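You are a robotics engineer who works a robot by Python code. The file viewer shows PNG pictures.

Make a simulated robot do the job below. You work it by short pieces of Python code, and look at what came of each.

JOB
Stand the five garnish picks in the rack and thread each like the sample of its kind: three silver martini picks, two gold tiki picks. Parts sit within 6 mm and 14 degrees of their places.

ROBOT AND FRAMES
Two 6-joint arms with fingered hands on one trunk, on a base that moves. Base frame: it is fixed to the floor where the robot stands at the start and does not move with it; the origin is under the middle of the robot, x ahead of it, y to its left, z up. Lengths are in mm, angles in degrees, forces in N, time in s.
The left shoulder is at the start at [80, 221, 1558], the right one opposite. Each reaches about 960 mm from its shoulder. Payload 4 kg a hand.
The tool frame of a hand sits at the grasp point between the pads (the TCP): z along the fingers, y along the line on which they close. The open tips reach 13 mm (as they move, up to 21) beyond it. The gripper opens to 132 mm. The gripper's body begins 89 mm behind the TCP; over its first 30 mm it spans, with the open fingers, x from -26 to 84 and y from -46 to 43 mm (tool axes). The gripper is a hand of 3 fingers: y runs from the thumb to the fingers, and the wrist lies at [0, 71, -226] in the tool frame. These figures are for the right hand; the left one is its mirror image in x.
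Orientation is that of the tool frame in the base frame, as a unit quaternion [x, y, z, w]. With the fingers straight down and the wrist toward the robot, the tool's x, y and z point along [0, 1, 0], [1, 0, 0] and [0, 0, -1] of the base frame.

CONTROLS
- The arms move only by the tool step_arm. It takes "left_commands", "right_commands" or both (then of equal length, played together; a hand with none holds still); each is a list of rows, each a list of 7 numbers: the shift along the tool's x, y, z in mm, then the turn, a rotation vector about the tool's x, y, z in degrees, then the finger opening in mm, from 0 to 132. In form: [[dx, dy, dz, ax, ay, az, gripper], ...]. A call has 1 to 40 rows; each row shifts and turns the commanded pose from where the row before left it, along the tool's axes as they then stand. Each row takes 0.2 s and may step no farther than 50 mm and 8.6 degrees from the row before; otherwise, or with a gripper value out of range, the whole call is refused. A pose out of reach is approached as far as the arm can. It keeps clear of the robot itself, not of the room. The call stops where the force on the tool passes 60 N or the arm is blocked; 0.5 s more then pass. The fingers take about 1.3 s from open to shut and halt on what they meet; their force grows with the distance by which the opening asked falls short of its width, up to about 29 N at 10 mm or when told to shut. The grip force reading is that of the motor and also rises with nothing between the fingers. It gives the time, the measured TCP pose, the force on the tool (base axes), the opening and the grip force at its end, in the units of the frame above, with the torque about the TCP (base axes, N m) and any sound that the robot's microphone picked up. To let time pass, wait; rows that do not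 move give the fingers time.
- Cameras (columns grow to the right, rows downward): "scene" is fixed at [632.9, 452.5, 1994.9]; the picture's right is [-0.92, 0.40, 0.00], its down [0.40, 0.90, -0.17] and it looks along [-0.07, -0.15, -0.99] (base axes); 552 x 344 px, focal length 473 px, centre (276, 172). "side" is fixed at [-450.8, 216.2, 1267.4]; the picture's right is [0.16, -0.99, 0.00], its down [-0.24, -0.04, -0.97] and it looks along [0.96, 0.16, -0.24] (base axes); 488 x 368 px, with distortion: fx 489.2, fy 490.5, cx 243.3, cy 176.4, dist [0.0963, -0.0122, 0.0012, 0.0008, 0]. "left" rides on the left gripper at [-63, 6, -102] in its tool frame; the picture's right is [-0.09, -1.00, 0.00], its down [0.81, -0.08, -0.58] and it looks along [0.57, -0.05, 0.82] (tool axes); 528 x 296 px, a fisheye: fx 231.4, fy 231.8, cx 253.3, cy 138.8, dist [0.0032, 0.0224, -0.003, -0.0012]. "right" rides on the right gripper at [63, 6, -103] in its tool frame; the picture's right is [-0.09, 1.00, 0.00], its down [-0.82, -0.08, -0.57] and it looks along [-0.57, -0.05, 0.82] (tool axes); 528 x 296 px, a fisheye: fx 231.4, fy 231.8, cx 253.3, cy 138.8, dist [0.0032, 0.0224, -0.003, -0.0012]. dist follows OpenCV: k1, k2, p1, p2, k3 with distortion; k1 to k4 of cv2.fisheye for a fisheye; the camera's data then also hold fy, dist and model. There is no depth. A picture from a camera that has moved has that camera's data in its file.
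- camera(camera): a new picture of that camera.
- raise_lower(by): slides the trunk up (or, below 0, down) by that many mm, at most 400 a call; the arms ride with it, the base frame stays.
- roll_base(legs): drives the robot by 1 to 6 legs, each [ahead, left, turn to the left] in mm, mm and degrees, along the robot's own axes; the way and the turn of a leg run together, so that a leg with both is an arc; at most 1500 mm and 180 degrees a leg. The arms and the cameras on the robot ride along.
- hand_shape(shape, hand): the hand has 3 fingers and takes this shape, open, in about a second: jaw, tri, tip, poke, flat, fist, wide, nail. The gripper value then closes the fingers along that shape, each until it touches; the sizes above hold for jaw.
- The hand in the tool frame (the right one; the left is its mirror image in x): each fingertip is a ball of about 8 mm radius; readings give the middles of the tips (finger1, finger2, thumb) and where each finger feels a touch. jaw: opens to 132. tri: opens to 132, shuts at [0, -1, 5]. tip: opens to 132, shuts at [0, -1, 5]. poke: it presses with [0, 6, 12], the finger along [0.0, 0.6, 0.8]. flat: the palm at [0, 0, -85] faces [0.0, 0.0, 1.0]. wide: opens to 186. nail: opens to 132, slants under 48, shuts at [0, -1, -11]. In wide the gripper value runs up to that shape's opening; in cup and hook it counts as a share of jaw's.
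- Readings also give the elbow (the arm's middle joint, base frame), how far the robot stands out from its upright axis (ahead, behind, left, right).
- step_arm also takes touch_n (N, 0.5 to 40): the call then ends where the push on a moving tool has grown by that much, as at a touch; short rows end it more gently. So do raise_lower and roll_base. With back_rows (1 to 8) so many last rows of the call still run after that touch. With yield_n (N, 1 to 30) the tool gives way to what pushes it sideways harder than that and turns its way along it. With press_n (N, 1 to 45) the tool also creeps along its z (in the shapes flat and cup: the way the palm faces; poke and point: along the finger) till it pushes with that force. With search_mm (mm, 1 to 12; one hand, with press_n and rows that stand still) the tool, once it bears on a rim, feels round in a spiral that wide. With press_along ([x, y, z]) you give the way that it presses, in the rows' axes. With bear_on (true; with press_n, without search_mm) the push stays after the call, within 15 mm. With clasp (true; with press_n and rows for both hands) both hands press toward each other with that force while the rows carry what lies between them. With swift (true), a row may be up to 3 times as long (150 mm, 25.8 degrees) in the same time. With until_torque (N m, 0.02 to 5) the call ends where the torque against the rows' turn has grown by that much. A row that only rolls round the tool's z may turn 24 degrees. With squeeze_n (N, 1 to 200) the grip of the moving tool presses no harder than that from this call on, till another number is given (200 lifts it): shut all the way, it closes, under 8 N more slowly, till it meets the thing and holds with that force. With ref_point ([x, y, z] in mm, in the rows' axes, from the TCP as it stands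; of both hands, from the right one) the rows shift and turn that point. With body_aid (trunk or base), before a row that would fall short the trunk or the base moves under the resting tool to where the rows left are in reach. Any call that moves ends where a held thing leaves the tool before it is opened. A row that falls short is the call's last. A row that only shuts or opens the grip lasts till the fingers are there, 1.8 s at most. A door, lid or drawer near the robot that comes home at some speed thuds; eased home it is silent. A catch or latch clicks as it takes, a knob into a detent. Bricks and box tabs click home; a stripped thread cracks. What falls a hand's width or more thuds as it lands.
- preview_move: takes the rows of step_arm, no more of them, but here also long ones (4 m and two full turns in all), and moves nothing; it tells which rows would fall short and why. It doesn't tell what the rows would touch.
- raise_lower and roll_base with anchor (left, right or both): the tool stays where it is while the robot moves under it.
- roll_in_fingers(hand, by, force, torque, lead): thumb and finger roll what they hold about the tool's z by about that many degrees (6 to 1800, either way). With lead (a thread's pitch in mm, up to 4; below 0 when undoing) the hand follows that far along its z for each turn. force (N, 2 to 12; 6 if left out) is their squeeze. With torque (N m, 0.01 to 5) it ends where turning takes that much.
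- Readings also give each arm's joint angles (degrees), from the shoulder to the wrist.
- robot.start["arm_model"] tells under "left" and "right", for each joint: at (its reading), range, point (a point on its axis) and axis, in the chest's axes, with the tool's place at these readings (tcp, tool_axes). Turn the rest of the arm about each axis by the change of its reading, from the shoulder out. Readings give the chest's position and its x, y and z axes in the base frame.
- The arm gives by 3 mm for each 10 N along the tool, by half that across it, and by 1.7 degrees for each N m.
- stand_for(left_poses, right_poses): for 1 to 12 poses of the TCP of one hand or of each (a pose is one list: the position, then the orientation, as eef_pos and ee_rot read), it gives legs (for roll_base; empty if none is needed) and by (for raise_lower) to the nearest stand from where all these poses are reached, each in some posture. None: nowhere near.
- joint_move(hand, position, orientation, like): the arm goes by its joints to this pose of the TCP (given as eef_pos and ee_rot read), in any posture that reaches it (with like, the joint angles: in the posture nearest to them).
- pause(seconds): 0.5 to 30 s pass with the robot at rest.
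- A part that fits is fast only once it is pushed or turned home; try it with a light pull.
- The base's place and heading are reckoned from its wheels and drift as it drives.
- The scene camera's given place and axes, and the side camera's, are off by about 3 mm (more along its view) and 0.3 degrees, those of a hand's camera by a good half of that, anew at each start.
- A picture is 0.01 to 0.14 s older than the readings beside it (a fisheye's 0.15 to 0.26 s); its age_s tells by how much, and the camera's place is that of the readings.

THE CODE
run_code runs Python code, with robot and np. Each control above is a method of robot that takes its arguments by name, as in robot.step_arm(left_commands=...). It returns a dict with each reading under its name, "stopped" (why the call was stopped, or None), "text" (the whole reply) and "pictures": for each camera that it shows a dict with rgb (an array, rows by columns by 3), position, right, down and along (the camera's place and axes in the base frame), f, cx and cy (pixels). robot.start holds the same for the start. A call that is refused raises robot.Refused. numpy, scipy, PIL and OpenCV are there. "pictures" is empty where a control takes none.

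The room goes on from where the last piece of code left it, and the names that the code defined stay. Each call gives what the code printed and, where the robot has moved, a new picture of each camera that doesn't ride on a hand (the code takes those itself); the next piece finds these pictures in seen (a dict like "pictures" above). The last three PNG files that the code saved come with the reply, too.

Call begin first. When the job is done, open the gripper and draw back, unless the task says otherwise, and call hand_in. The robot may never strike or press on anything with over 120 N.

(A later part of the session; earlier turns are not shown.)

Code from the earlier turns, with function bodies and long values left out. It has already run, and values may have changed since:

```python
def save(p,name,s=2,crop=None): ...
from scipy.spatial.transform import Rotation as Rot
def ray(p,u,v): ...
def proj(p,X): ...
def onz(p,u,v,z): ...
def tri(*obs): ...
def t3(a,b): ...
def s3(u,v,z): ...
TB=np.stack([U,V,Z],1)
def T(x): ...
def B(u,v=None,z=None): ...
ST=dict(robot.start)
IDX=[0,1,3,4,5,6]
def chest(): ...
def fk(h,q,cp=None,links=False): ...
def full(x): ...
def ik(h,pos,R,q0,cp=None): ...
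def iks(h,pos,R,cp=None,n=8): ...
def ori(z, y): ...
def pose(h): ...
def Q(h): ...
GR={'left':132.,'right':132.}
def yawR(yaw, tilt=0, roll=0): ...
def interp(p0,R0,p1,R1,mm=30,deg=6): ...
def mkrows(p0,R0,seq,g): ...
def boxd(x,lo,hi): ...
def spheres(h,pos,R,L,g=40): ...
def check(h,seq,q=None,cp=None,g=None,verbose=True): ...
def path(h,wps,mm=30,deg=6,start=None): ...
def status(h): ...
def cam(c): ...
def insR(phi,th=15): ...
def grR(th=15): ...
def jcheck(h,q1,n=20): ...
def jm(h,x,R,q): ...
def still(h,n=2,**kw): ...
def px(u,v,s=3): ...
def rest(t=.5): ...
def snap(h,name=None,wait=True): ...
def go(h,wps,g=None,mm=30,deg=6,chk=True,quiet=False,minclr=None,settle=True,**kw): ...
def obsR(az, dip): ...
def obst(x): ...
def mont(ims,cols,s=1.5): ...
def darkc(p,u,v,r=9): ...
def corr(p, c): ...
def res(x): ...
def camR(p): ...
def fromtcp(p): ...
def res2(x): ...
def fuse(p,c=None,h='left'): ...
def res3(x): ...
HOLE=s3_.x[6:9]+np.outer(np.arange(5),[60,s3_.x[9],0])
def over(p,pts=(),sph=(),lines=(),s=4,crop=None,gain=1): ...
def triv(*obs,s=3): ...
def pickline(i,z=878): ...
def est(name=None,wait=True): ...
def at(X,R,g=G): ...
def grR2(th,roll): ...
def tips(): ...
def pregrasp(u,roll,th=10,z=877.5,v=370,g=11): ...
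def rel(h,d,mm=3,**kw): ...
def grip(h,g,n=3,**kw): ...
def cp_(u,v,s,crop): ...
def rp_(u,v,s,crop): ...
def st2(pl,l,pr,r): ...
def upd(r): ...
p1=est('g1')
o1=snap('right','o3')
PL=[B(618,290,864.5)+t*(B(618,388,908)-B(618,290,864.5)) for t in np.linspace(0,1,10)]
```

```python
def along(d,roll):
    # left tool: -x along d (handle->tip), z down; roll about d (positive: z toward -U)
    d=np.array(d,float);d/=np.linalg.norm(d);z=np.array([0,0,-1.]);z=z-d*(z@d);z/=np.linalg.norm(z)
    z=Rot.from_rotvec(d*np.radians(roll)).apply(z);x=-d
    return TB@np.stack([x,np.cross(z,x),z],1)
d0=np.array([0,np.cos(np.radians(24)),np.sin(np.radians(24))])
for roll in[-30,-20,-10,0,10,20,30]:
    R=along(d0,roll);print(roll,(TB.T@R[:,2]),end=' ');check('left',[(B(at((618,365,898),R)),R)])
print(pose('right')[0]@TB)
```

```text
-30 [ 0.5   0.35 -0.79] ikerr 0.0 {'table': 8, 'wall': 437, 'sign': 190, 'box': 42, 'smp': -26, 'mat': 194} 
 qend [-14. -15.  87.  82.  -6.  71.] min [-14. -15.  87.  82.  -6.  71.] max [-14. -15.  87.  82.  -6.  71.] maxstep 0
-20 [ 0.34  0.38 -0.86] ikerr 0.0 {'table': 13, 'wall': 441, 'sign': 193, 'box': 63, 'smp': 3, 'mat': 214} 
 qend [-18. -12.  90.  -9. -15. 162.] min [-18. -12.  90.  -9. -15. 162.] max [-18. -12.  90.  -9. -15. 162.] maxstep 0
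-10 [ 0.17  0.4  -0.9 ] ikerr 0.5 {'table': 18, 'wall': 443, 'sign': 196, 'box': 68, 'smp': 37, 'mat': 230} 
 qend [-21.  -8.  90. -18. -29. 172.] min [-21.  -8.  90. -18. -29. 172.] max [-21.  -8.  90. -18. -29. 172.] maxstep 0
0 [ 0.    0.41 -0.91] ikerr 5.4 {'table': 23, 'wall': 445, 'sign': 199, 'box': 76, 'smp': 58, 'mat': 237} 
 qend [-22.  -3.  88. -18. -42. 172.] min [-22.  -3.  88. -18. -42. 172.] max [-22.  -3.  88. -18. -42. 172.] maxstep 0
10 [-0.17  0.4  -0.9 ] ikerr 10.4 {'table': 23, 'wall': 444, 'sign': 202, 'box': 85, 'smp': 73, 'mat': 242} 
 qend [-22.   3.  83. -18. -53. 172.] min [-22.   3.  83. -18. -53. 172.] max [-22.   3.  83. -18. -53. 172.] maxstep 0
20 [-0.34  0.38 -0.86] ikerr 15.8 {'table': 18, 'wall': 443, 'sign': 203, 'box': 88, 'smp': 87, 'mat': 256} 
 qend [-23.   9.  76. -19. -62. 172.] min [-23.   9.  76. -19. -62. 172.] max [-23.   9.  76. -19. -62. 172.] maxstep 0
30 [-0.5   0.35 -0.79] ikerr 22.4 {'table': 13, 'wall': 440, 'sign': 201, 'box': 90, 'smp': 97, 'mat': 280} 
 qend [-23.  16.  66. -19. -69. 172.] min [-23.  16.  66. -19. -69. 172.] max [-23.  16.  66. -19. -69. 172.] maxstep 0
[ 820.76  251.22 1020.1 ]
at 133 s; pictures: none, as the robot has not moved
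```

```python
np.set_printoptions(precision=1)
c00=chest()[0].copy()
for du,dv,dz in[(0,0,0),(0,0,-80),(0,0,-160),(0,-80,0),(0,-80,-80),(40,-100,-100)]:
    cp=c00+B(du,dv,dz);print('--',du,dv,dz)
    for n,x,R,q0 in [('lean',(618,365,902),along(d0,0),Q('left')),('lean-10',(618,365,902),along(d0,-10),Q('left')),('pk5',(728,372,882),along([0,1,0],8),Q('left')),
       ('h1',HOLE[0]+[0,0,65],insR(50,0),full([60,-20,80,80,-80,-20])),('h2',HOLE[1]+[0,0,65],insR(30,0),full([60,-20,80,80,-80,-20])),('h3',HOLE[2]+[0,0,70],insR(10,0),full([60,-20,80,80,-80,-20])),
       ('h4',HOLE[3]+[0,0,65],insR(118,0),full([-20,10,50,88,60,40])),('h5',HOLE[4]+[0,0,65],insR(105,0),full([-20,10,50,88,60,40]))]:
        print(n,end=' ');e,b,q=check('left',[(B(x),R)],q=q0,cp=cp,g=3,verbose=False);print('%.0f'%e,q[IDX].round(0),{k:int(v) for k,v in b.items() if v<45})
```

```text
-- 0 0 0
lean 5 [-22.  -3.  87. -18. -42. 172.] {'table': 23}
lean-10 0 [-21.  -8.  90. -18. -29. 172.] {'table': 22, 'smp': 37}
pk5 0 [-13.  25.  52.  12. -46. 159.] {'table': 6}
h1 0 [ 65. -18.  70.  94. -85. -38.] {'table': 23, 'mat': -20}
h2 0 [ 57.  -8.  62.  86. -95. -36.] {'table': 23, 'box': 33, 'mat': -18}
h3 0 [  48.    6.   47.   80. -104.  -38.] {'table': 28, 'sign': 4, 'box': 20, 'smp': 43, 'mat': 19}
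h4 11 [-21.  29.  12.  75.  75.  52.] {'table': 28, 'smp': 38}
h5 13 [-21.  29.  12.  64.  66.  55.] {'table': 28, 'smp': 43}
-- 0 0 -80
lean 0 [-23.  -4. 102. -17. -55. 169.] {'table': 23, 'smp': 41}
lean-10 0 [-21. -10. 105. -13. -42. 166.] {'table': 22, 'smp': 30}
pk5 0 [-13.  21.  71.   9. -61. 162.] {'table': 6}
h1 0 [ 65. -26.  92.  92. -85. -24.] {'table': 23, 'mat': -20}
h2 0 [ 57. -16.  85.  88. -96. -21.] {'table': 23, 'box': 33, 'mat': -18}
h3 0 [  48.   -3.   74.   84. -106.  -20.] {'table': 28, 'sign': 4, 'box': 20, 'smp': 43, 'mat': 19}
h4 0 [-21.  12.  54.  82.  71.  25.] {'table': 23, 'box': 28, 'smp': -10}
h5 0 [-21.  13.  53.  76.  60.  28.] {'table': 23, 'box': 33, 'smp': -7}
-- 0 0 -160
lean 0 [-23.  -3. 113. -15. -68. 165.] {'table': 23, 'smp': 25}
lean-10 0 [-21.  -9. 117. -10. -55. 162.] {'table': 22, 'smp': 15}
pk5 0 [-13.  22.  83.   9. -74. 164.] {'table': 6, 'smp': -4}
h1 0 [ 65. -31. 109.  91. -84. -12.] {'table': 23, 'mat': -20}
h2 0 [ 57. -20. 102.  89. -96.  -8.] {'table': 23, 'box': 33, 'mat': -18}
h3 0 [  48.   -7.   92.   89. -107.   -5.] {'table': 28, 'sign': 4, 'box': 20, 'smp': 43, 'mat': 17}
h4 0 [-21.   7.  76.  87.  70.   8.] {'table': 23, 'box': 0, 'smp': -9}
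h5 0 [-21.   8.  75.  85.  58.   9.] {'table': 23, 'box': 0, 'smp': -8}
-- 0 -80 0
lean 0 [-10.  -0.  84.  -8. -39. 157.] {'table': 23}
lean-10 0 [ -7.  -5.  86.   5. -28. 144.] {'table': 22, 'smp': 37}
pk5 0 [ -5.  31.  40.  18. -44. 146.] {'table': 6}
h1 0 [ 64.  -7.  61.  94. -84. -36.] {'table': 23, 'mat': -20}
h2 0 [ 58.   5.  47.  86. -95. -38.] {'table': 23, 'box': 33, 'mat': -18}
h3 6 [  51.   28.   12.   75. -101.  -51.] {'table': 33, 'sign': 9, 'box': 20, 'smp': 43, 'mat': 23}
h4 18 [-10.  30.  12.  66.  66.  54.] {'table': 28, 'smp': 40}
h5 20 [-10.  30.  12.  55.  58.  58.] {'table': 28, 'smp': 44}
-- 0 -80 -80
lean 0 [-10.  -2.  99.  -6. -52. 154.] {'table': 23}
lean-10 0 [ -7.  -7. 102.   4. -41. 145.] {'table': 22, 'smp': 37}
pk5 0 [ -5.  26.  63.  14. -60. 152.] {'table': 6}
h1 0 [ 64. -15.  84.  93. -83. -21.] {'table': 23, 'mat': -20}
h2 0 [ 58.  -4.  74.  88. -97. -20.] {'table': 23, 'box': 33, 'mat': -18}
h3 0 [  51.   10.   58.   82. -108.  -23.] {'table': 28, 'sign': 4, 'box': 20, 'smp': 43, 'mat': 19}
h4 0 [-10.  16.  49.  76.  62.  29.] {'table': 23, 'box': 35, 'smp': 16}
h5 0 [-11.  17.  47.  68.  52.  33.] {'table': 23, 'box': 40, 'smp': 19}
-- 40 -100 -100
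lean 0 [ -5.  -6. 107.  -2. -55. 148.] {'table': 23}
lean-10 0 [ -1. -11. 109.  10. -45. 137.] {'table': 22, 'smp': 37}
pk5 0 [ -1.  21.  74.  16. -67. 150.] {'table': 6}
h1 0 [ 72. -13.  86.  90. -91. -17.] {'table': 23, 'mat': -20}
h2 0 [  65.   -2.   76.   86. -103.  -17.] {'table': 23, 'box': 33, 'mat': -18}
h3 0 [  57.   11.   60.   81. -114.  -20.] {'table': 28, 'sign': 4, 'box': 20, 'smp': 43, 'mat': 19}
h4 0 [-6.  8. 63. 78. 57. 22.] {'table': 23, 'box': 28, 'smp': 28}
h5 0 [-6.  9. 62. 71. 46. 26.] {'table': 23, 'box': 34, 'smp': 30}
at 133 s; pictures: none, as the robot has not moved
```

```python
np.set_printoptions(precision=2)
go('left',[((618,360,1000),along(d0*[1,1,.6],-5))],quiet=True)
upd(robot.raise_lower(by=-50));rest();status('left');status('right')
R=along(d0*[1,1,.5],0)
go('left',[((585,360,935),R)],g=110,minclr=5);pa=est('la')
go('left',[((660,360,935),R)],minclr=5);pb=est('lb')
save(np.hstack([over(pa,lines=[PL],s=5,crop=(230,10,380,230),gain=1.3),over(pb,lines=[PL],s=5,crop=(120,10,270,230),gain=1.3)]),'a.png',1)
```

```text
left T [616.88 359.08 949.8 ] z [0.09, 0.26, -0.961] y [-0.996, 0.019, -0.088] F [-0.84 -0.35 -0.3 ] w 48.3 gf 0.0 q [-18.  -7. 108.  -3. -54. 163.] t 136.6
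right T [819.47 250.05 969.4 ] z [-0.369, 0.444, -0.817] y [-0.768, -0.64, -0.001] F [-0.61  0.69 -0.1 ] w 132.0 gf 0.1 q [  -1.   20.   74. -141.   59.   -7.] t 136.6
left T [584.65 359.32 934.4 ] z [0.006, 0.216, -0.976] y [-1.0, 0.006, -0.005] F [-0.75 -0.3  -0.1 ] w 109.4 gf 0.1 q [-16.  -8. 109.  -1. -58. 162.] t 138.1
left T [657.95 360.63 934.1 ] z [-0.004, 0.217, -0.976] y [-1.0, -0.002, 0.003] F [ 0.32 -0.17  1.1 ] w 109.5 gf 0.0 q [-18.   2.  97.  -3. -58. 165.] t 140.3
at 141 s; pictures: scene, side, a.png
```

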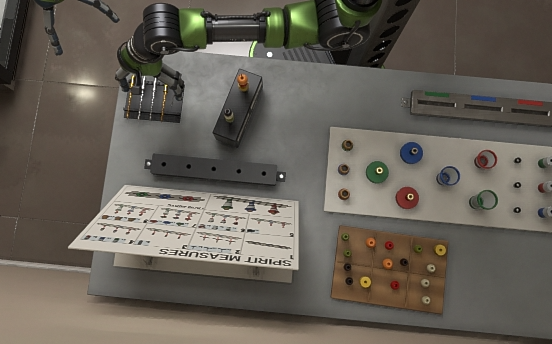

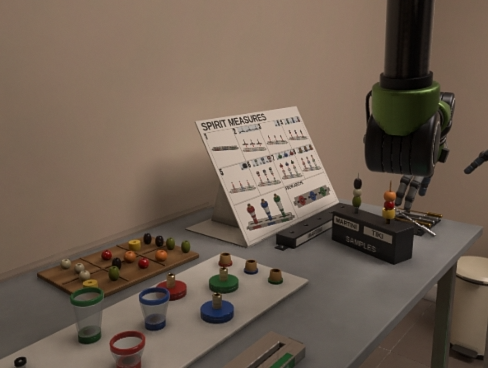

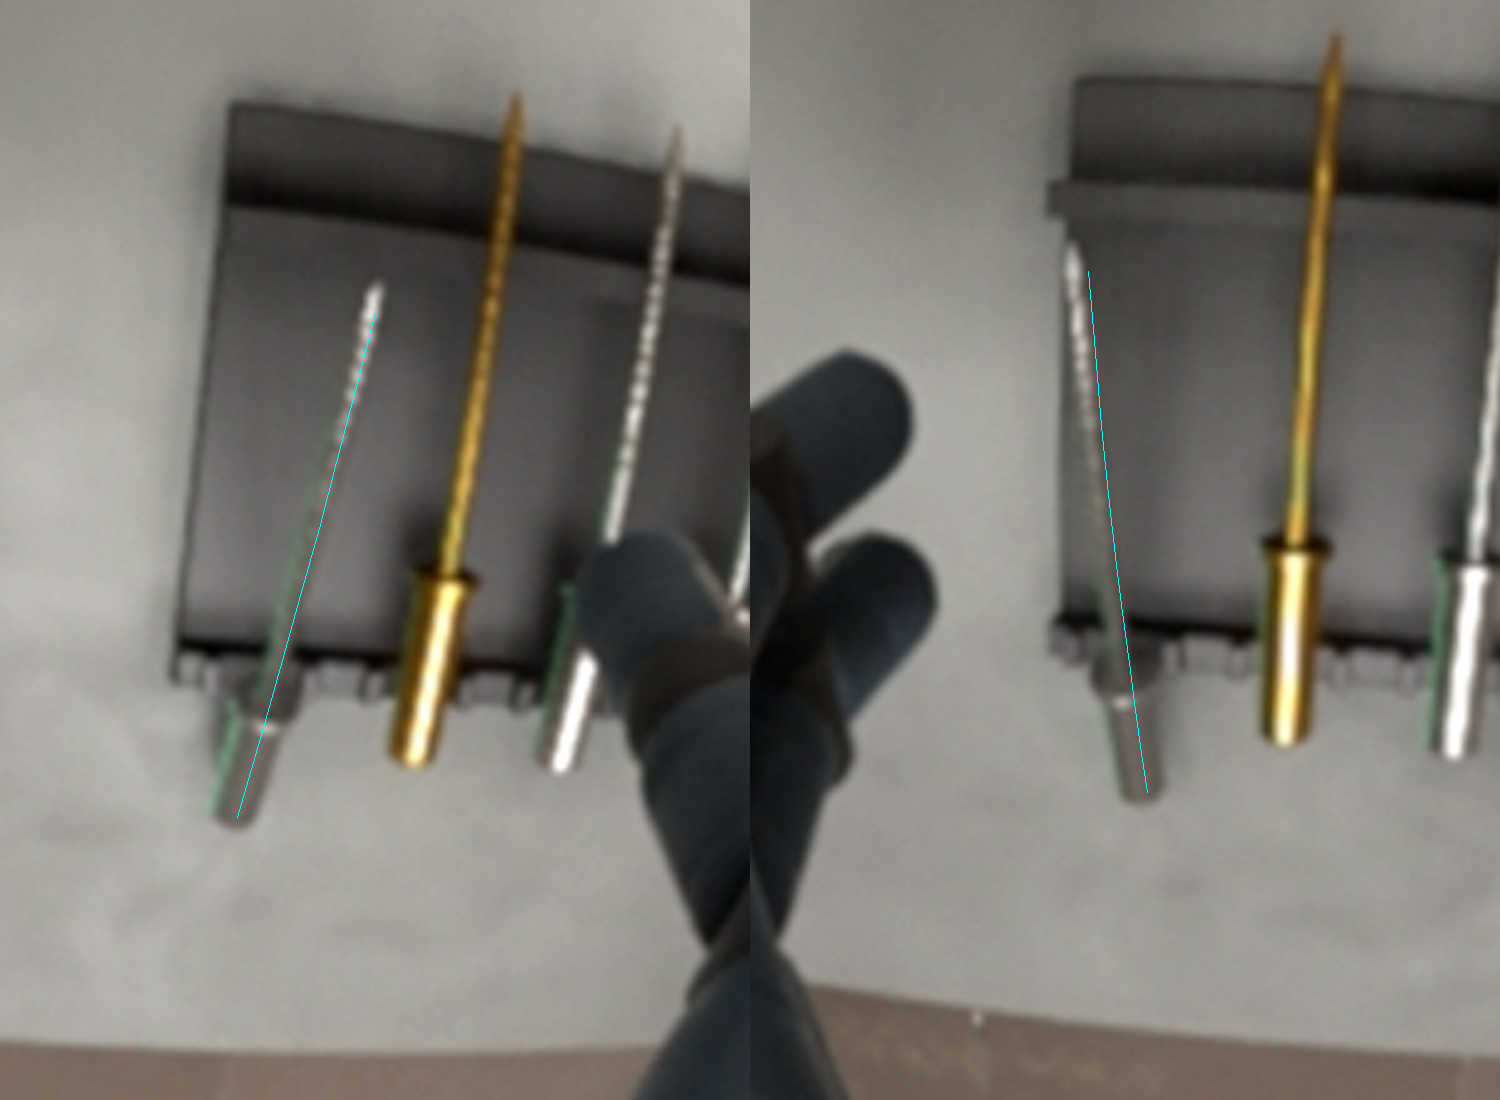

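```python
for n,l,r in [('tip',(377,280),(1072,238)),('collar',(268,700),(1126,677)),('end',(236,812),(1141,790)),('gtip',(519,91),(1337,33)),('gcollar',(449,578),(1296,547)),('gend',(412,768),(1285,745))]:
    print(n,*st2(pa,cp_(*l,5,(230,10)),pb,cp_(r[0]-750,r[1],5,(120,10))))
```

```text
tip [616.77 392.22 911.64] [0.07 0.07]
collar [617.51 320.52 878.63] [0.47 0.47]
end [617.38 291.91 866.52] [0.33 0.33]
gtip [644.21 422.59 876.77] [0.02 0.02]
gcollar [644.37 344.66 878.48] [0.05 0.05]
gend [644.49 310.27 879.2 ] [0.05 0.05]
at 141 s; pictures: none, as the robot has not moved
```

```python
G=np.array([0,0.0,3.6])
tipL=np.array([616.8,392.2,911.6]);dL=tipL-[617.4,320.5,878.6];dL/=np.linalg.norm(dL)
XL=tipL-27*dL;R=along(dL,-3);zT=TB.T@R[:,2]
go('left',[(at(XL-30*zT,R),R)],g=16,minclr=5,quiet=True);still('left',4);est()
go('left',[(at(XL-8*zT,R),R)],mm=6,quiet=True);est()
go('left',[(at(XL,R),R)],mm=3,quiet=True);p=est('g');t,Rr=p['tcp']
print('err',Rr.T@(B(XL)-t)-G,'dir',Rr.T@B(dL));status('left')
PL=[B(tipL-dL*s) for s in np.linspace(0,112,10)]
save(over(p,lines=[PL],pts=[t+Rr@G],s=6,crop=(180,40,330,210),gain=1.4),'a.png',1)
```

```text
err [-0.   -2.95 -0.08] dir [-1.    0.01 -0.  ]
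left T [613.9  366.26 903.38] z [0.045, 0.417, -0.908] y [-0.999, 0.019, -0.04] F [-0.35 -0.19  0.6 ] w 15.3 gf 0.0 q [-22.  -7.  98. -18. -47. 171.] t 148.4
at 148 s; pictures: scene, side, a.png
```

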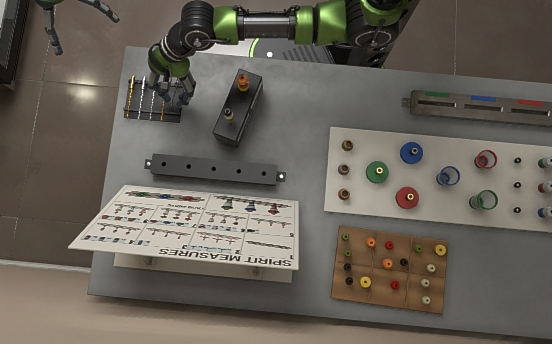

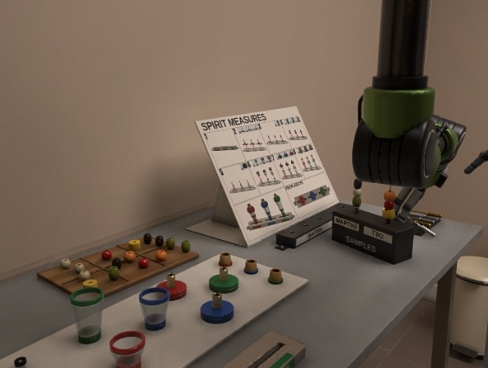

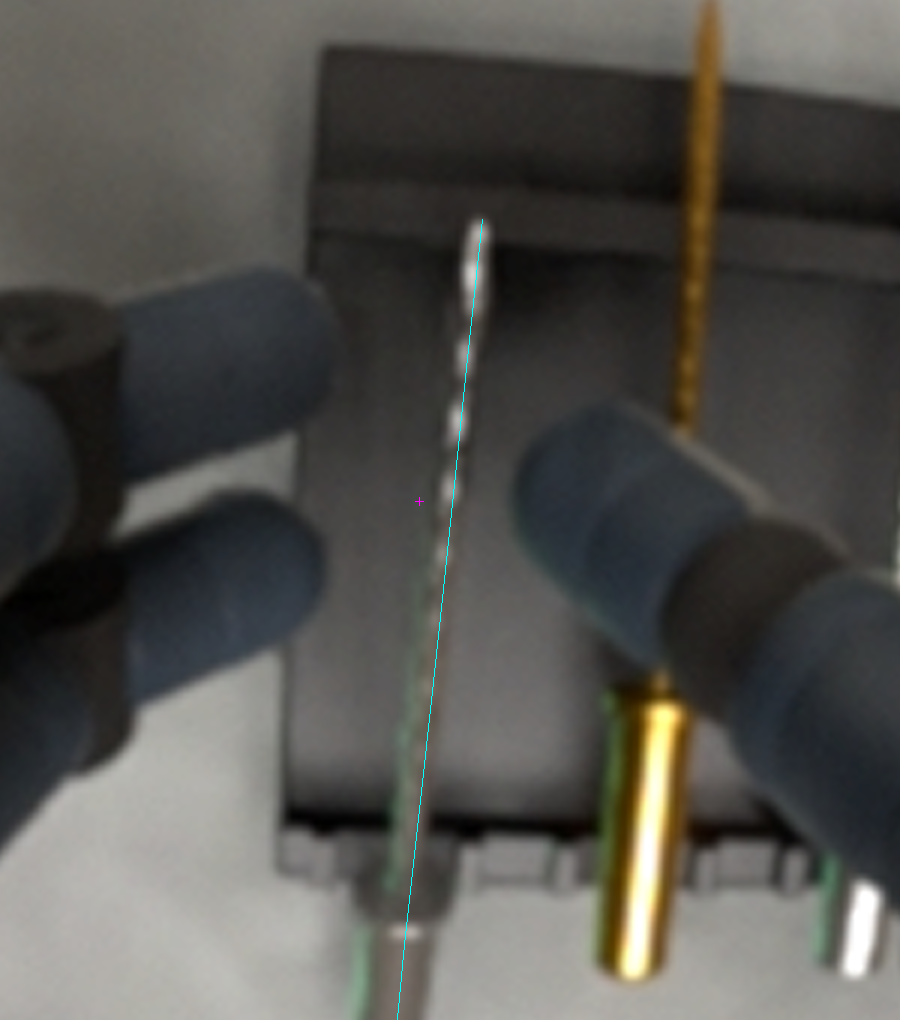

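```python
def nudge(d_tool,rv=(0,0,0),h='left',**kw):
    return upd(robot.step_arm(**{h+'_commands':[[*map(float,d_tool),*map(float,rv),GR[h]]]},**kw))
def fine(X,g,Rt=None,tol=.7,n=4,gain=1):
    for i in range(n):
        p=est('g');t,Rr=p['tcp'];e=Rr.T@(B(X)-t)-g
        rv=np.zeros(3) if Rt is None else np.degrees(Rot.from_matrix(Rr.T@Rt).as_rotvec())
        print(' err',e,rv)
        if (np.abs(e).max()<tol and np.abs(rv).max()<.6) or i==n-1: break
        nudge(e*gain,rv)
    return p
p=fine(XL,G);t,Rr=p['tcp'];status('left')
save(over(p,lines=[PL],pts=[t+Rr@G],s=6,crop=(180,40,330,210),gain=1.4),'a.png',1)
```

```text
err [ 0.02 -2.94 -0.04] [0. 0. 0.]
 err [-0.38  1.13  0.8 ] [0. 0. 0.]
 err [ 0.7  -0.63 -0.43] [0. 0. 0.]
left T [616.22 367.   903.45] z [0.047, 0.415, -0.908] y [-0.999, 0.02, -0.042] F [ 0.27 -0.08  0.  ] w 15.3 gf 0.0 q [-22.  -6.  98. -18. -46. 171.] t 151.1
at 151 s; pictures: scene, side, a.png
```

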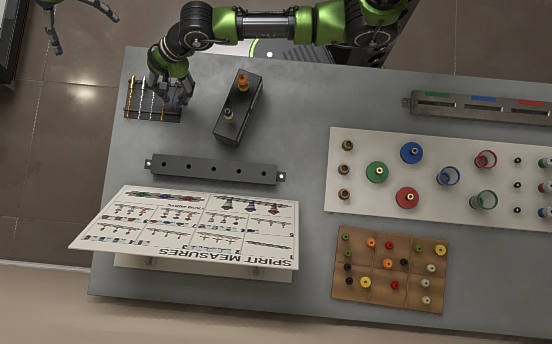

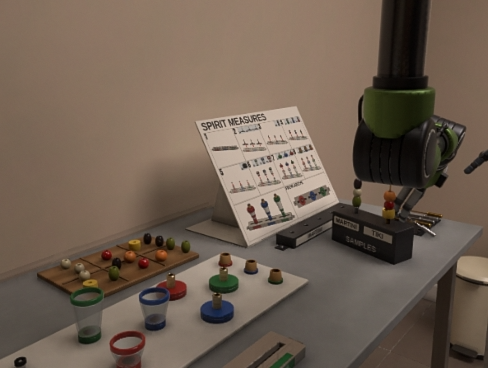

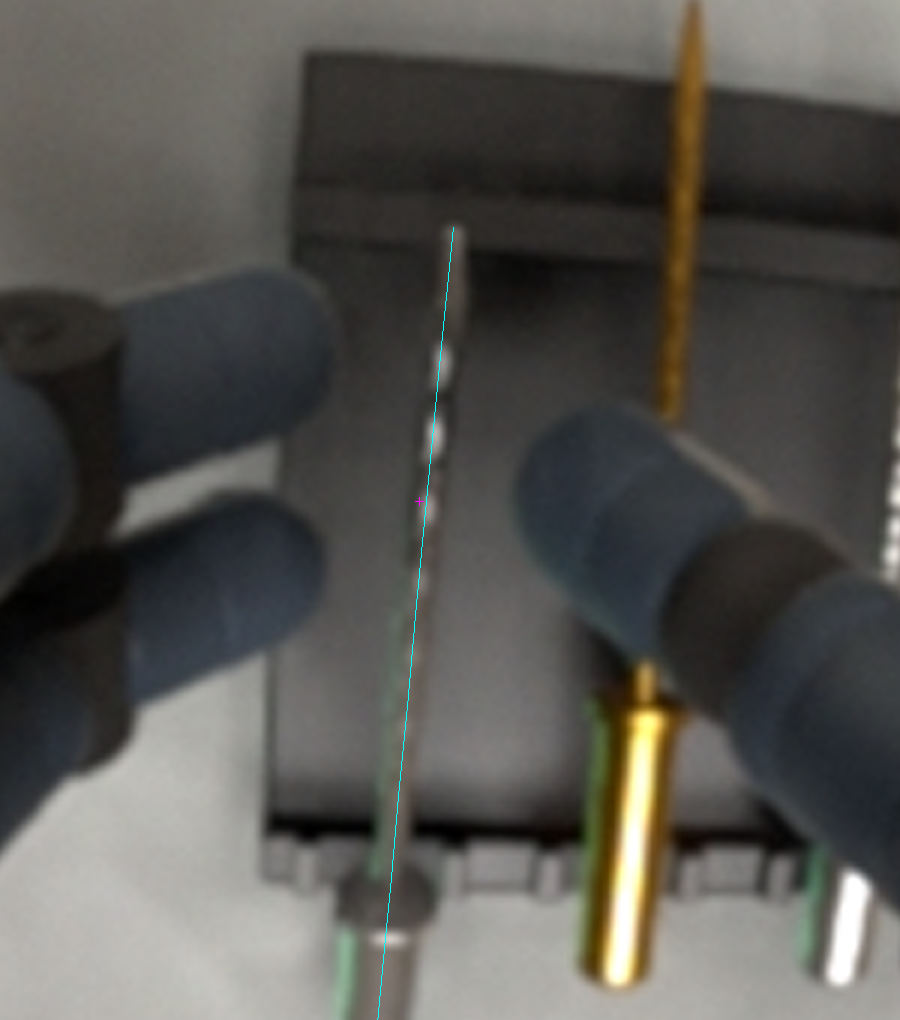

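```python
def touch(): print('t',ST['clock'],'w',ST['left_gripper_width'],'gf',ST['left_grasp_force'],'tips',ST['left_fingertips'],'touch',ST.get('left_touch'))
r=grip('left',0,1,squeeze_n=8);touch()
for i in range(4): rest(1);touch()
p1=est('g1')
save(over(p1,lines=[PL],s=6,crop=(180,40,330,210),gain=1.4),'a.png',1)
```

```text
t 152.3 w 0.2 gf 8.3 tips [[-12.6, 5.7, 2.8], [12.3, 3.5, 4.5], [0.2, -3.9, 1.6]] touch None
t 153.3 w 0.2 gf 7.8 tips [[-12.5, 3.8, 4.0], [12.3, 3.5, 4.5], [0.2, -3.9, 1.6]] touch None
t 154.3 w 0.2 gf 8.0 tips [[-12.5, 3.8, 4.0], [12.3, 3.5, 4.5], [0.2, -3.9, 1.6]] touch None
t 155.3 w 0.2 gf 8.4 tips [[-12.5, 3.8, 4.0], [12.3, 3.5, 4.5], [0.2, -3.9, 1.6]] touch None
t 156.3 w 0.2 gf 8.3 tips [[-12.5, 3.8, 4.0], [12.3, 3.5, 4.5], [0.2, -3.9, 1.6]] touch None
at 157 s; pictures: scene, side, a.png
```

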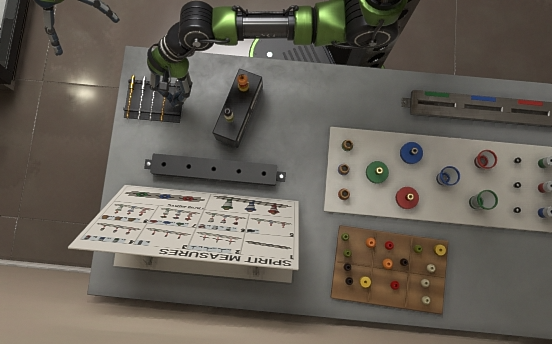

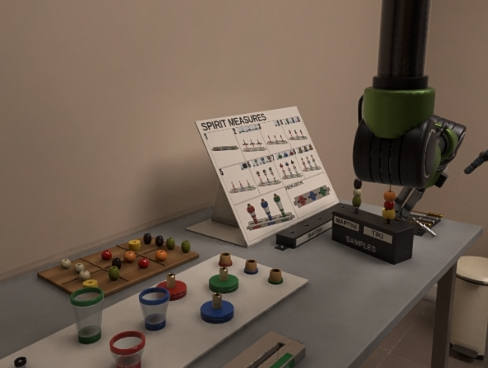

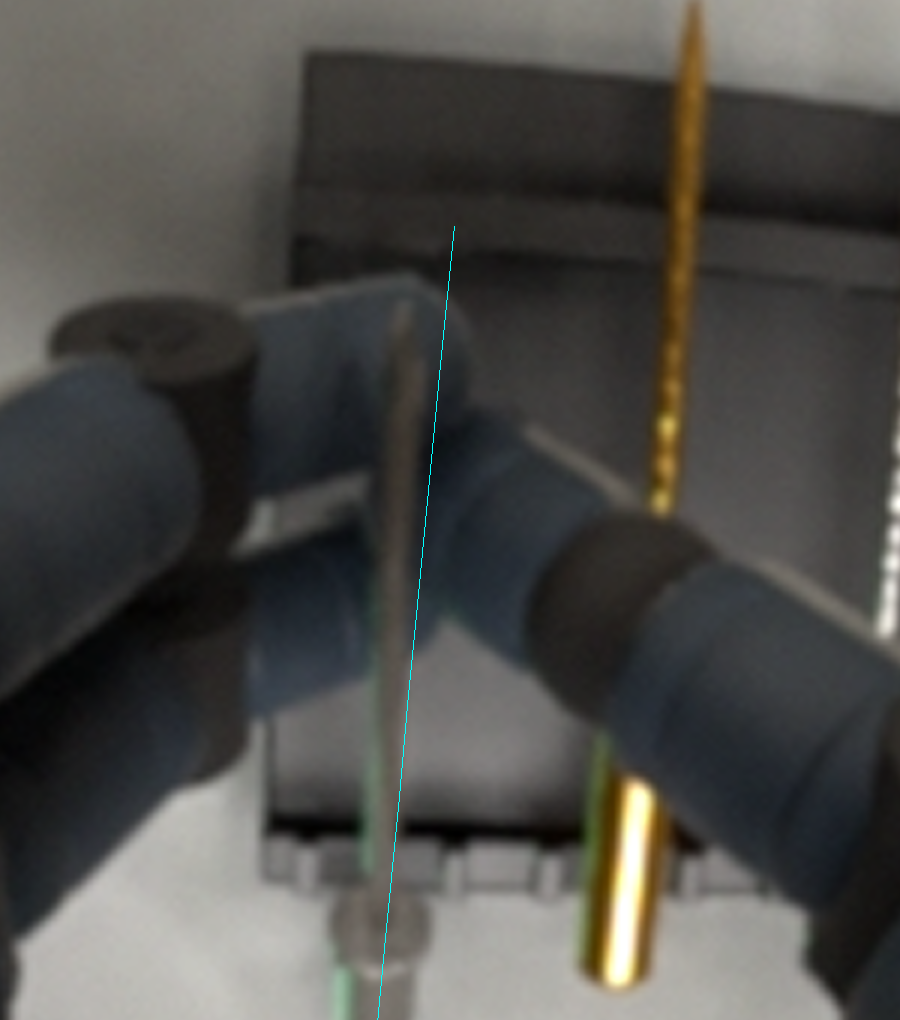

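```python
for g in [3.2,6.4,10,16]:
    grip('left',g,2);touch()
p1=est('g1');o1=snap('right')
save(over(p1,lines=[PL],s=5,crop=(180,40,330,250),gain=1.4),'a.png',1)
save(over(o1,lines=[PL],s=7)[::-1,::-1][110*7:270*7,150*7:320*7],'b.png',1)
```

```text
t 157.8 w 2.9 gf 0.1 tips [[-12.2, 9.3, 4.9], [12.4, 8.1, 5.1], [0.3, -10.8, 4.8]] touch None
t 158.4 w 5.8 gf 0.1 tips [[-12.1, 10.6, 5.0], [12.7, 10.6, 4.5], [-0.5, -11.3, 4.1]] touch None
t 159.2 w 9.6 gf 0.1 tips [[-11.8, 13.8, 4.8], [12.3, 13.6, 4.7], [-0.1, -14.0, 3.3]] touch None
t 160.0 w 15.4 gf 0.1 tips [[-12.5, 15.7, 5.1], [11.8, 16.0, 5.5], [0.1, -17.2, 4.2]] touch None
at 161 s; pictures: scene, side, a.png, b.png
```

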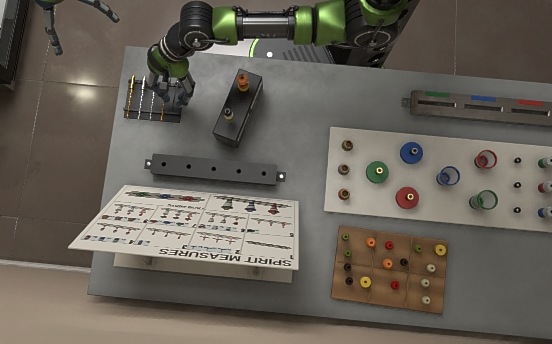

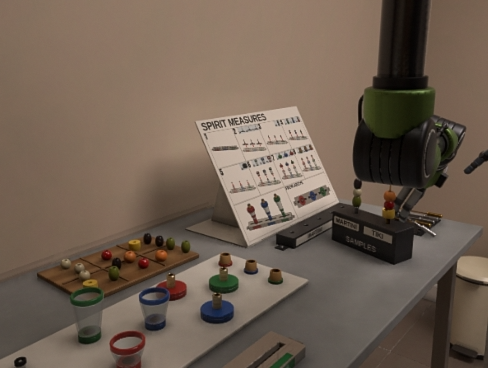

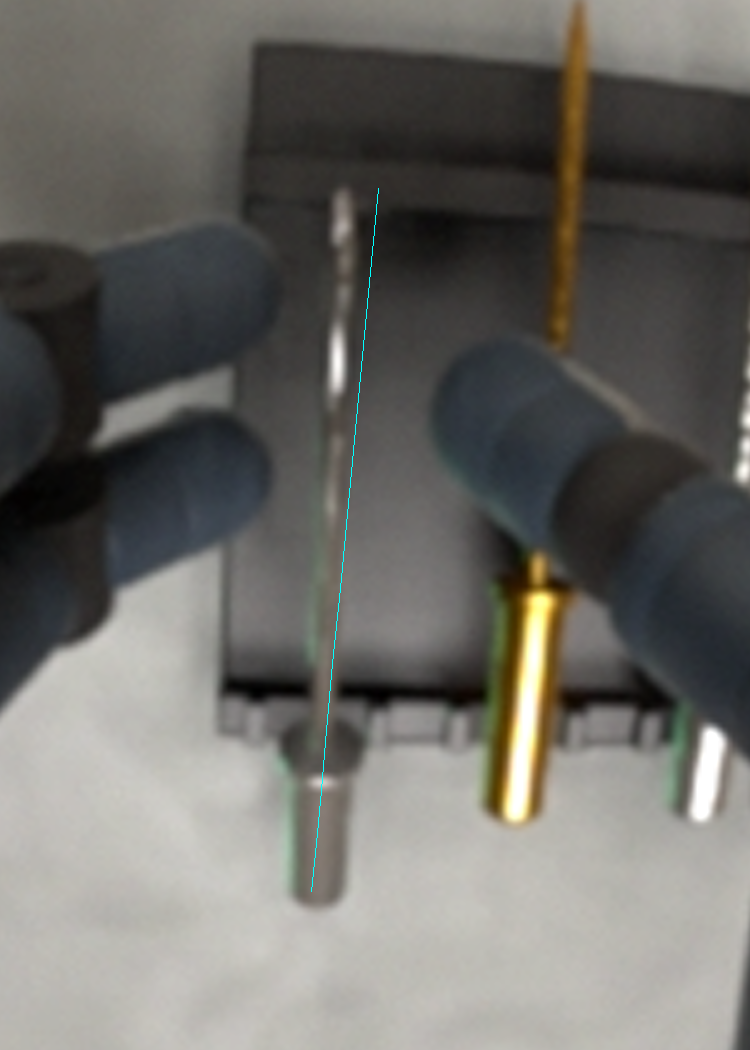

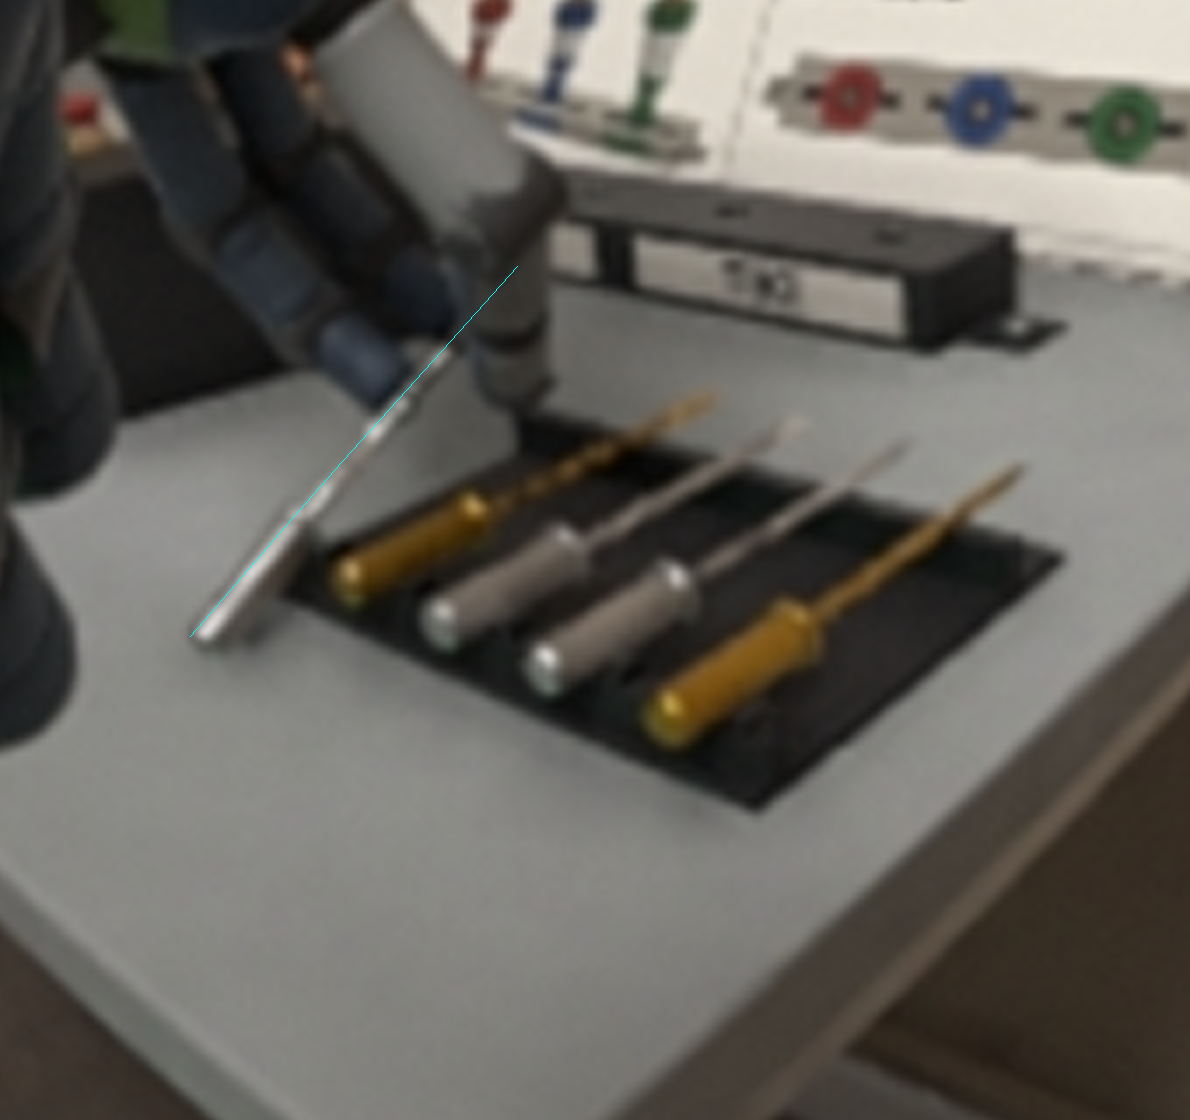

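```python
nudge((0,1.3,0));rest()
grip('left',5.5,2,squeeze_n=200);touch();pa=est('g1')
grip('left',2.0,1);touch()
for i in range(3): rest(1);touch()
p1=est('g2')
save(np.hstack([over(p,s=6,crop=(190,50,310,220),gain=1.5) for p in (pa,p1)]),'a.png',1)
```

```text
t 162.9 w 6.0 gf 0.0 tips [[-12.1, 10.6, 5.4], [11.3, 10.8, 5.3], [-0.2, -11.7, 3.4]] touch None
t 164.6 w 0.0 gf 28.9 tips [[-12.2, 0.9, 1.6], [11.4, 1.3, 2.1], [0.4, 1.0, -0.9]] touch None
t 165.6 w 0.0 gf 29.4 tips [[-12.2, 0.9, 1.6], [11.4, 1.3, 2.1], [0.4, 1.0, -0.9]] touch None
t 166.6 w 0.0 gf 28.7 tips [[-12.2, 0.9, 1.6], [11.4, 1.3, 2.1], [0.4, 1.0, -0.9]] touch None
t 167.6 w 0.0 gf 29.0 tips [[-12.2, 0.9, 1.6], [11.4, 1.3, 2.1], [0.4, 1.0, -0.9]] touch None
at 168 s; pictures: scene, side, a.png
```

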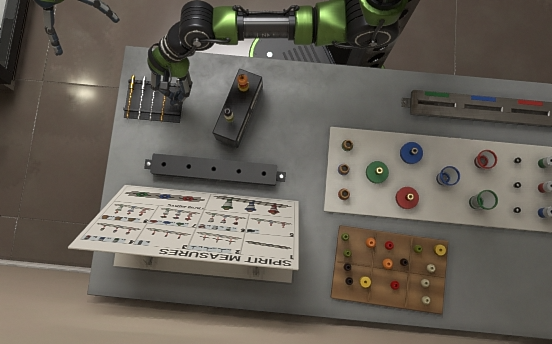

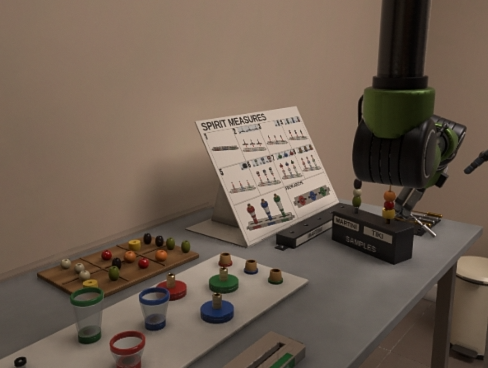

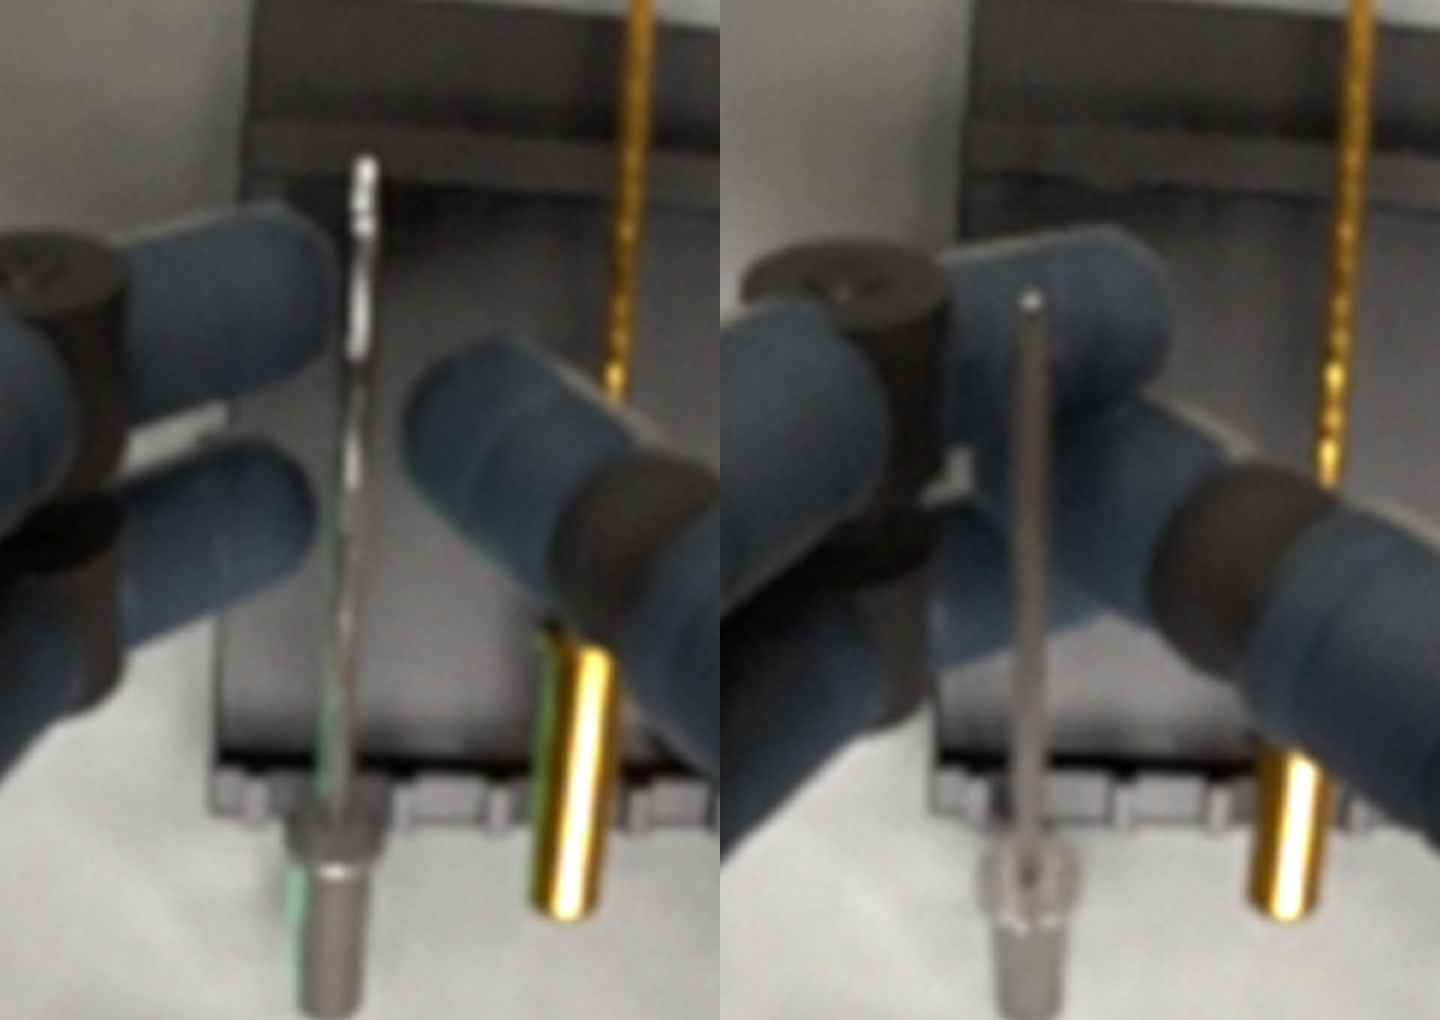

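```python
for g in [3.2,6.4,10,14]:
    grip('left',g,2)
touch();p1=est('g1');o1=snap('right')
save(over(p1,lines=[PL],s=5,crop=(180,40,330,250),gain=1.4),'a.png',1)
save(over(o1,lines=[PL],s=7)[::-1,::-1][110*7:270*7,150*7:320*7],'b.png',1)
```

```text
t 170.9 w 13.4 gf 0.1 tips [[-11.6, 14.4, 5.1], [12.0, 14.2, 5.1], [0.1, -15.8, 4.2]] touch None
at 172 s; pictures: scene, side, a.png, b.png
```

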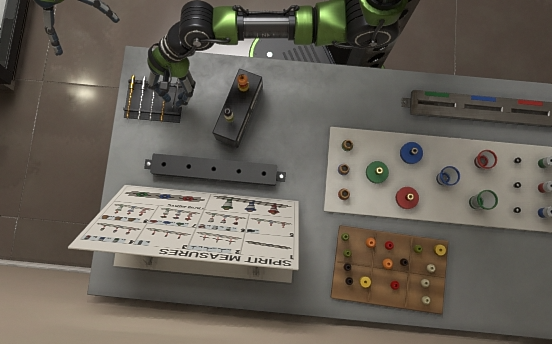

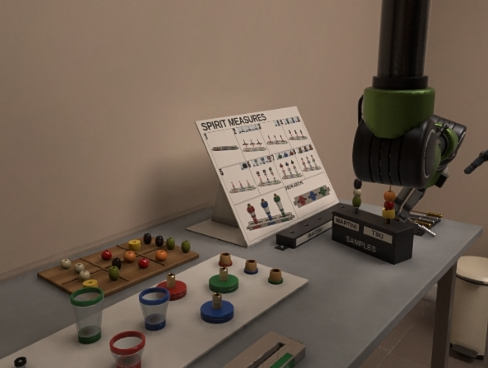

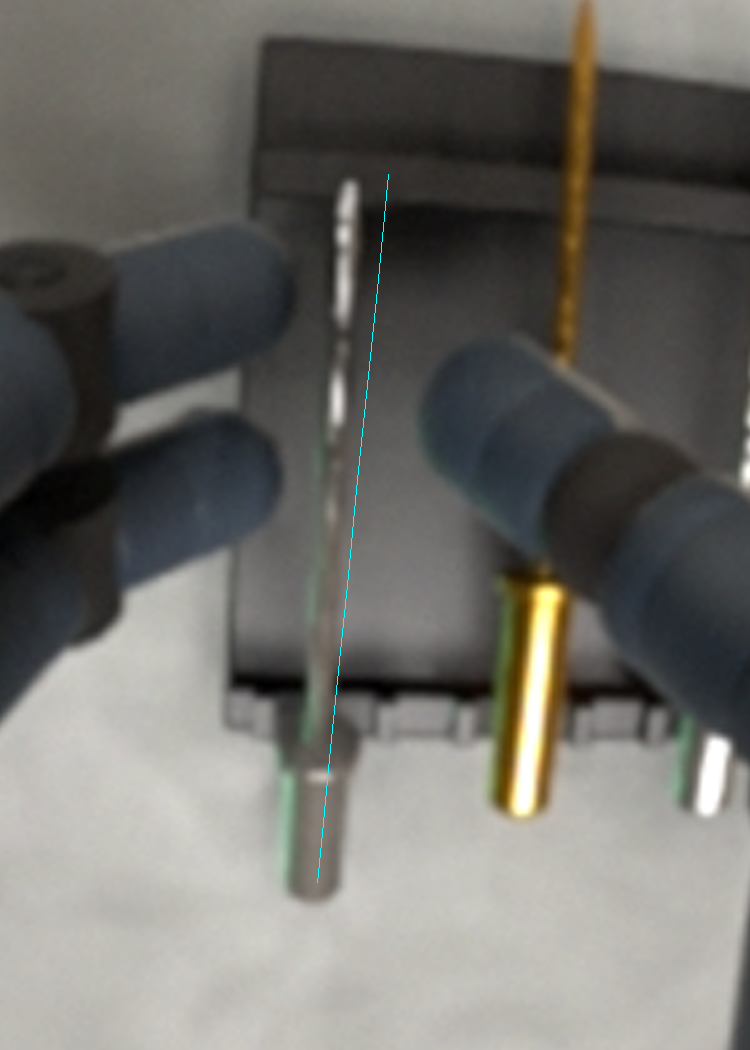

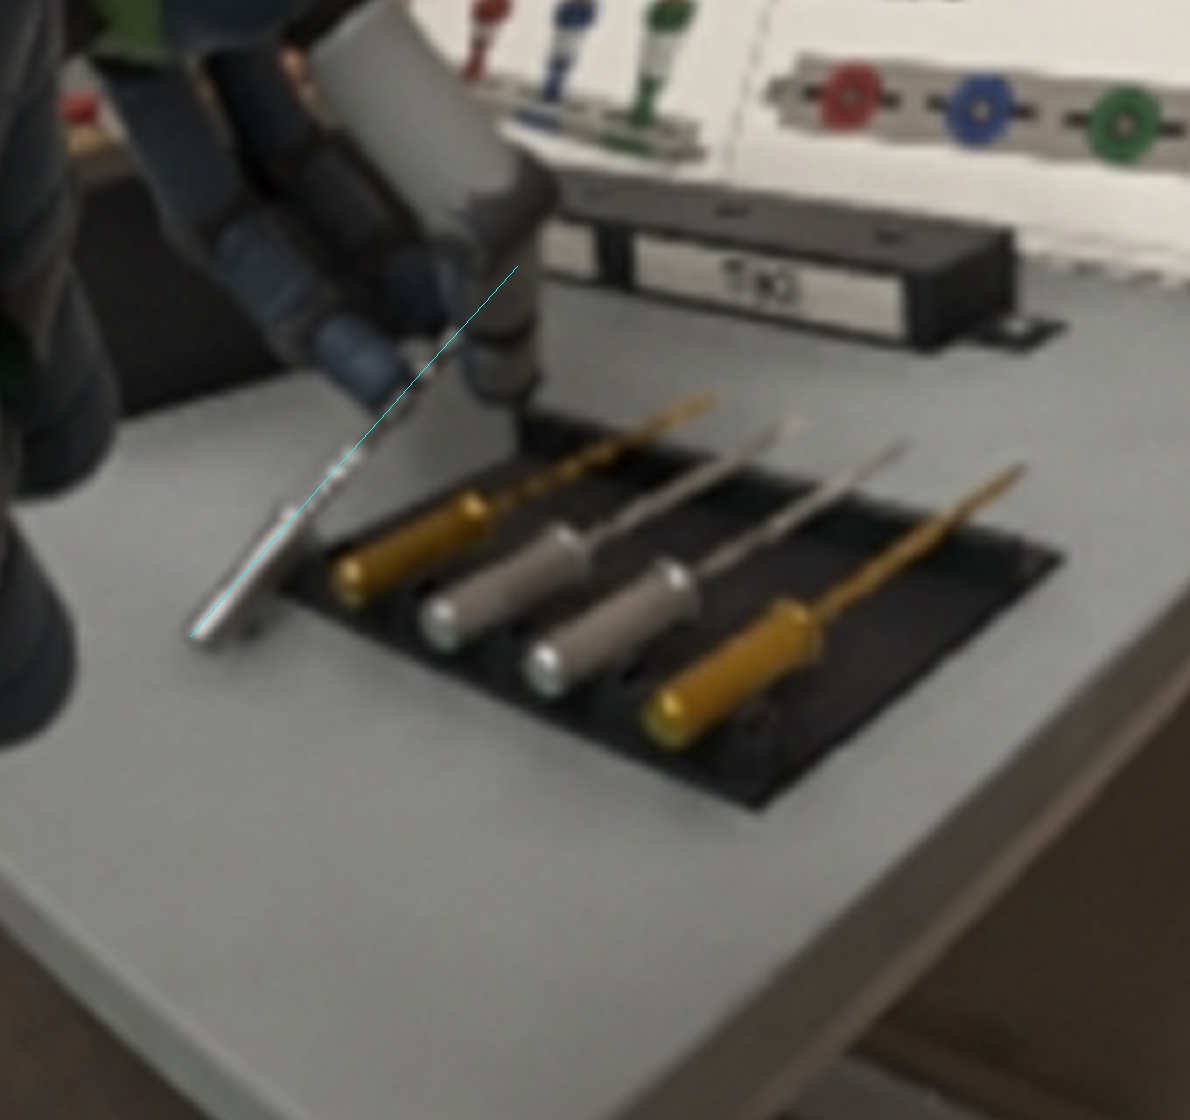

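```python
nudge((0,1.2,-1.3));rest()
grip('left',6,2,squeeze_n=3);touch();pa=est('g1');t,Rr=pa['tcp'];print(Rr.T@(B(XL)-t))
grip('left',0,1,squeeze_n=3);touch()
for i in range(4): rest(1);touch()
p1=est('g2')
save(np.hstack([over(p,s=6,crop=(190,50,310,220),gain=1.5) for p in (pa,p1)]),'a.png',1)
```

```text
t 174.4 w 4.9 gf 0.0 tips [[-11.7, 11.8, 5.8], [11.4, 10.5, 5.6], [0.0, -12.3, 4.6]] touch None
[ 0.86 -2.77  4.57]
t 175.7 w 0.0 gf 3.3 tips [[-11.2, 7.9, 5.0], [12.3, 8.5, 6.0], [-0.4, -8.2, 3.3]] touch [[-11.9, 2.4, 3.9], [11.0, 1.3, 4.1], [0.5, -0.9, 3.9]]
t 176.7 w 0.0 gf 2.7 tips [[-11.2, 7.9, 5.0], [12.3, 8.5, 6.0], [-0.4, -8.2, 3.3]] touch [[-11.7, 2.1, 3.4], [10.9, 1.4, 4.1], [0.2, -0.7, 3.7]]
t 177.7 w 0.0 gf 3.0 tips [[-11.2, 7.9, 5.0], [12.3, 8.5, 6.0], [-0.4, -8.2, 3.3]] touch [[-12.1, 1.4, 3.8], [11.5, 1.3, 4.0], [-0.9, -1.2, 3.0]]
t 178.7 w 0.0 gf 3.3 tips [[-11.2, 7.9, 5.0], [12.3, 8.5, 6.0], [-0.4, -8.2, 3.3]] touch [[-12.4, 1.5, 4.4], [10.7, 0.7, 3.4], [-0.3, -1.3, 3.3]]
t 179.7 w 0.0 gf 2.7 tips [[-11.2, 7.9, 5.0], [12.3, 8.5, 6.0], [-0.4, -8.2, 3.3]] touch [[-11.7, 2.5, 4.2], [11.4, 0.8, 4.1], [0.2, -1.2, 3.2]]
at 180 s; pictures: scene, side, a.png
```

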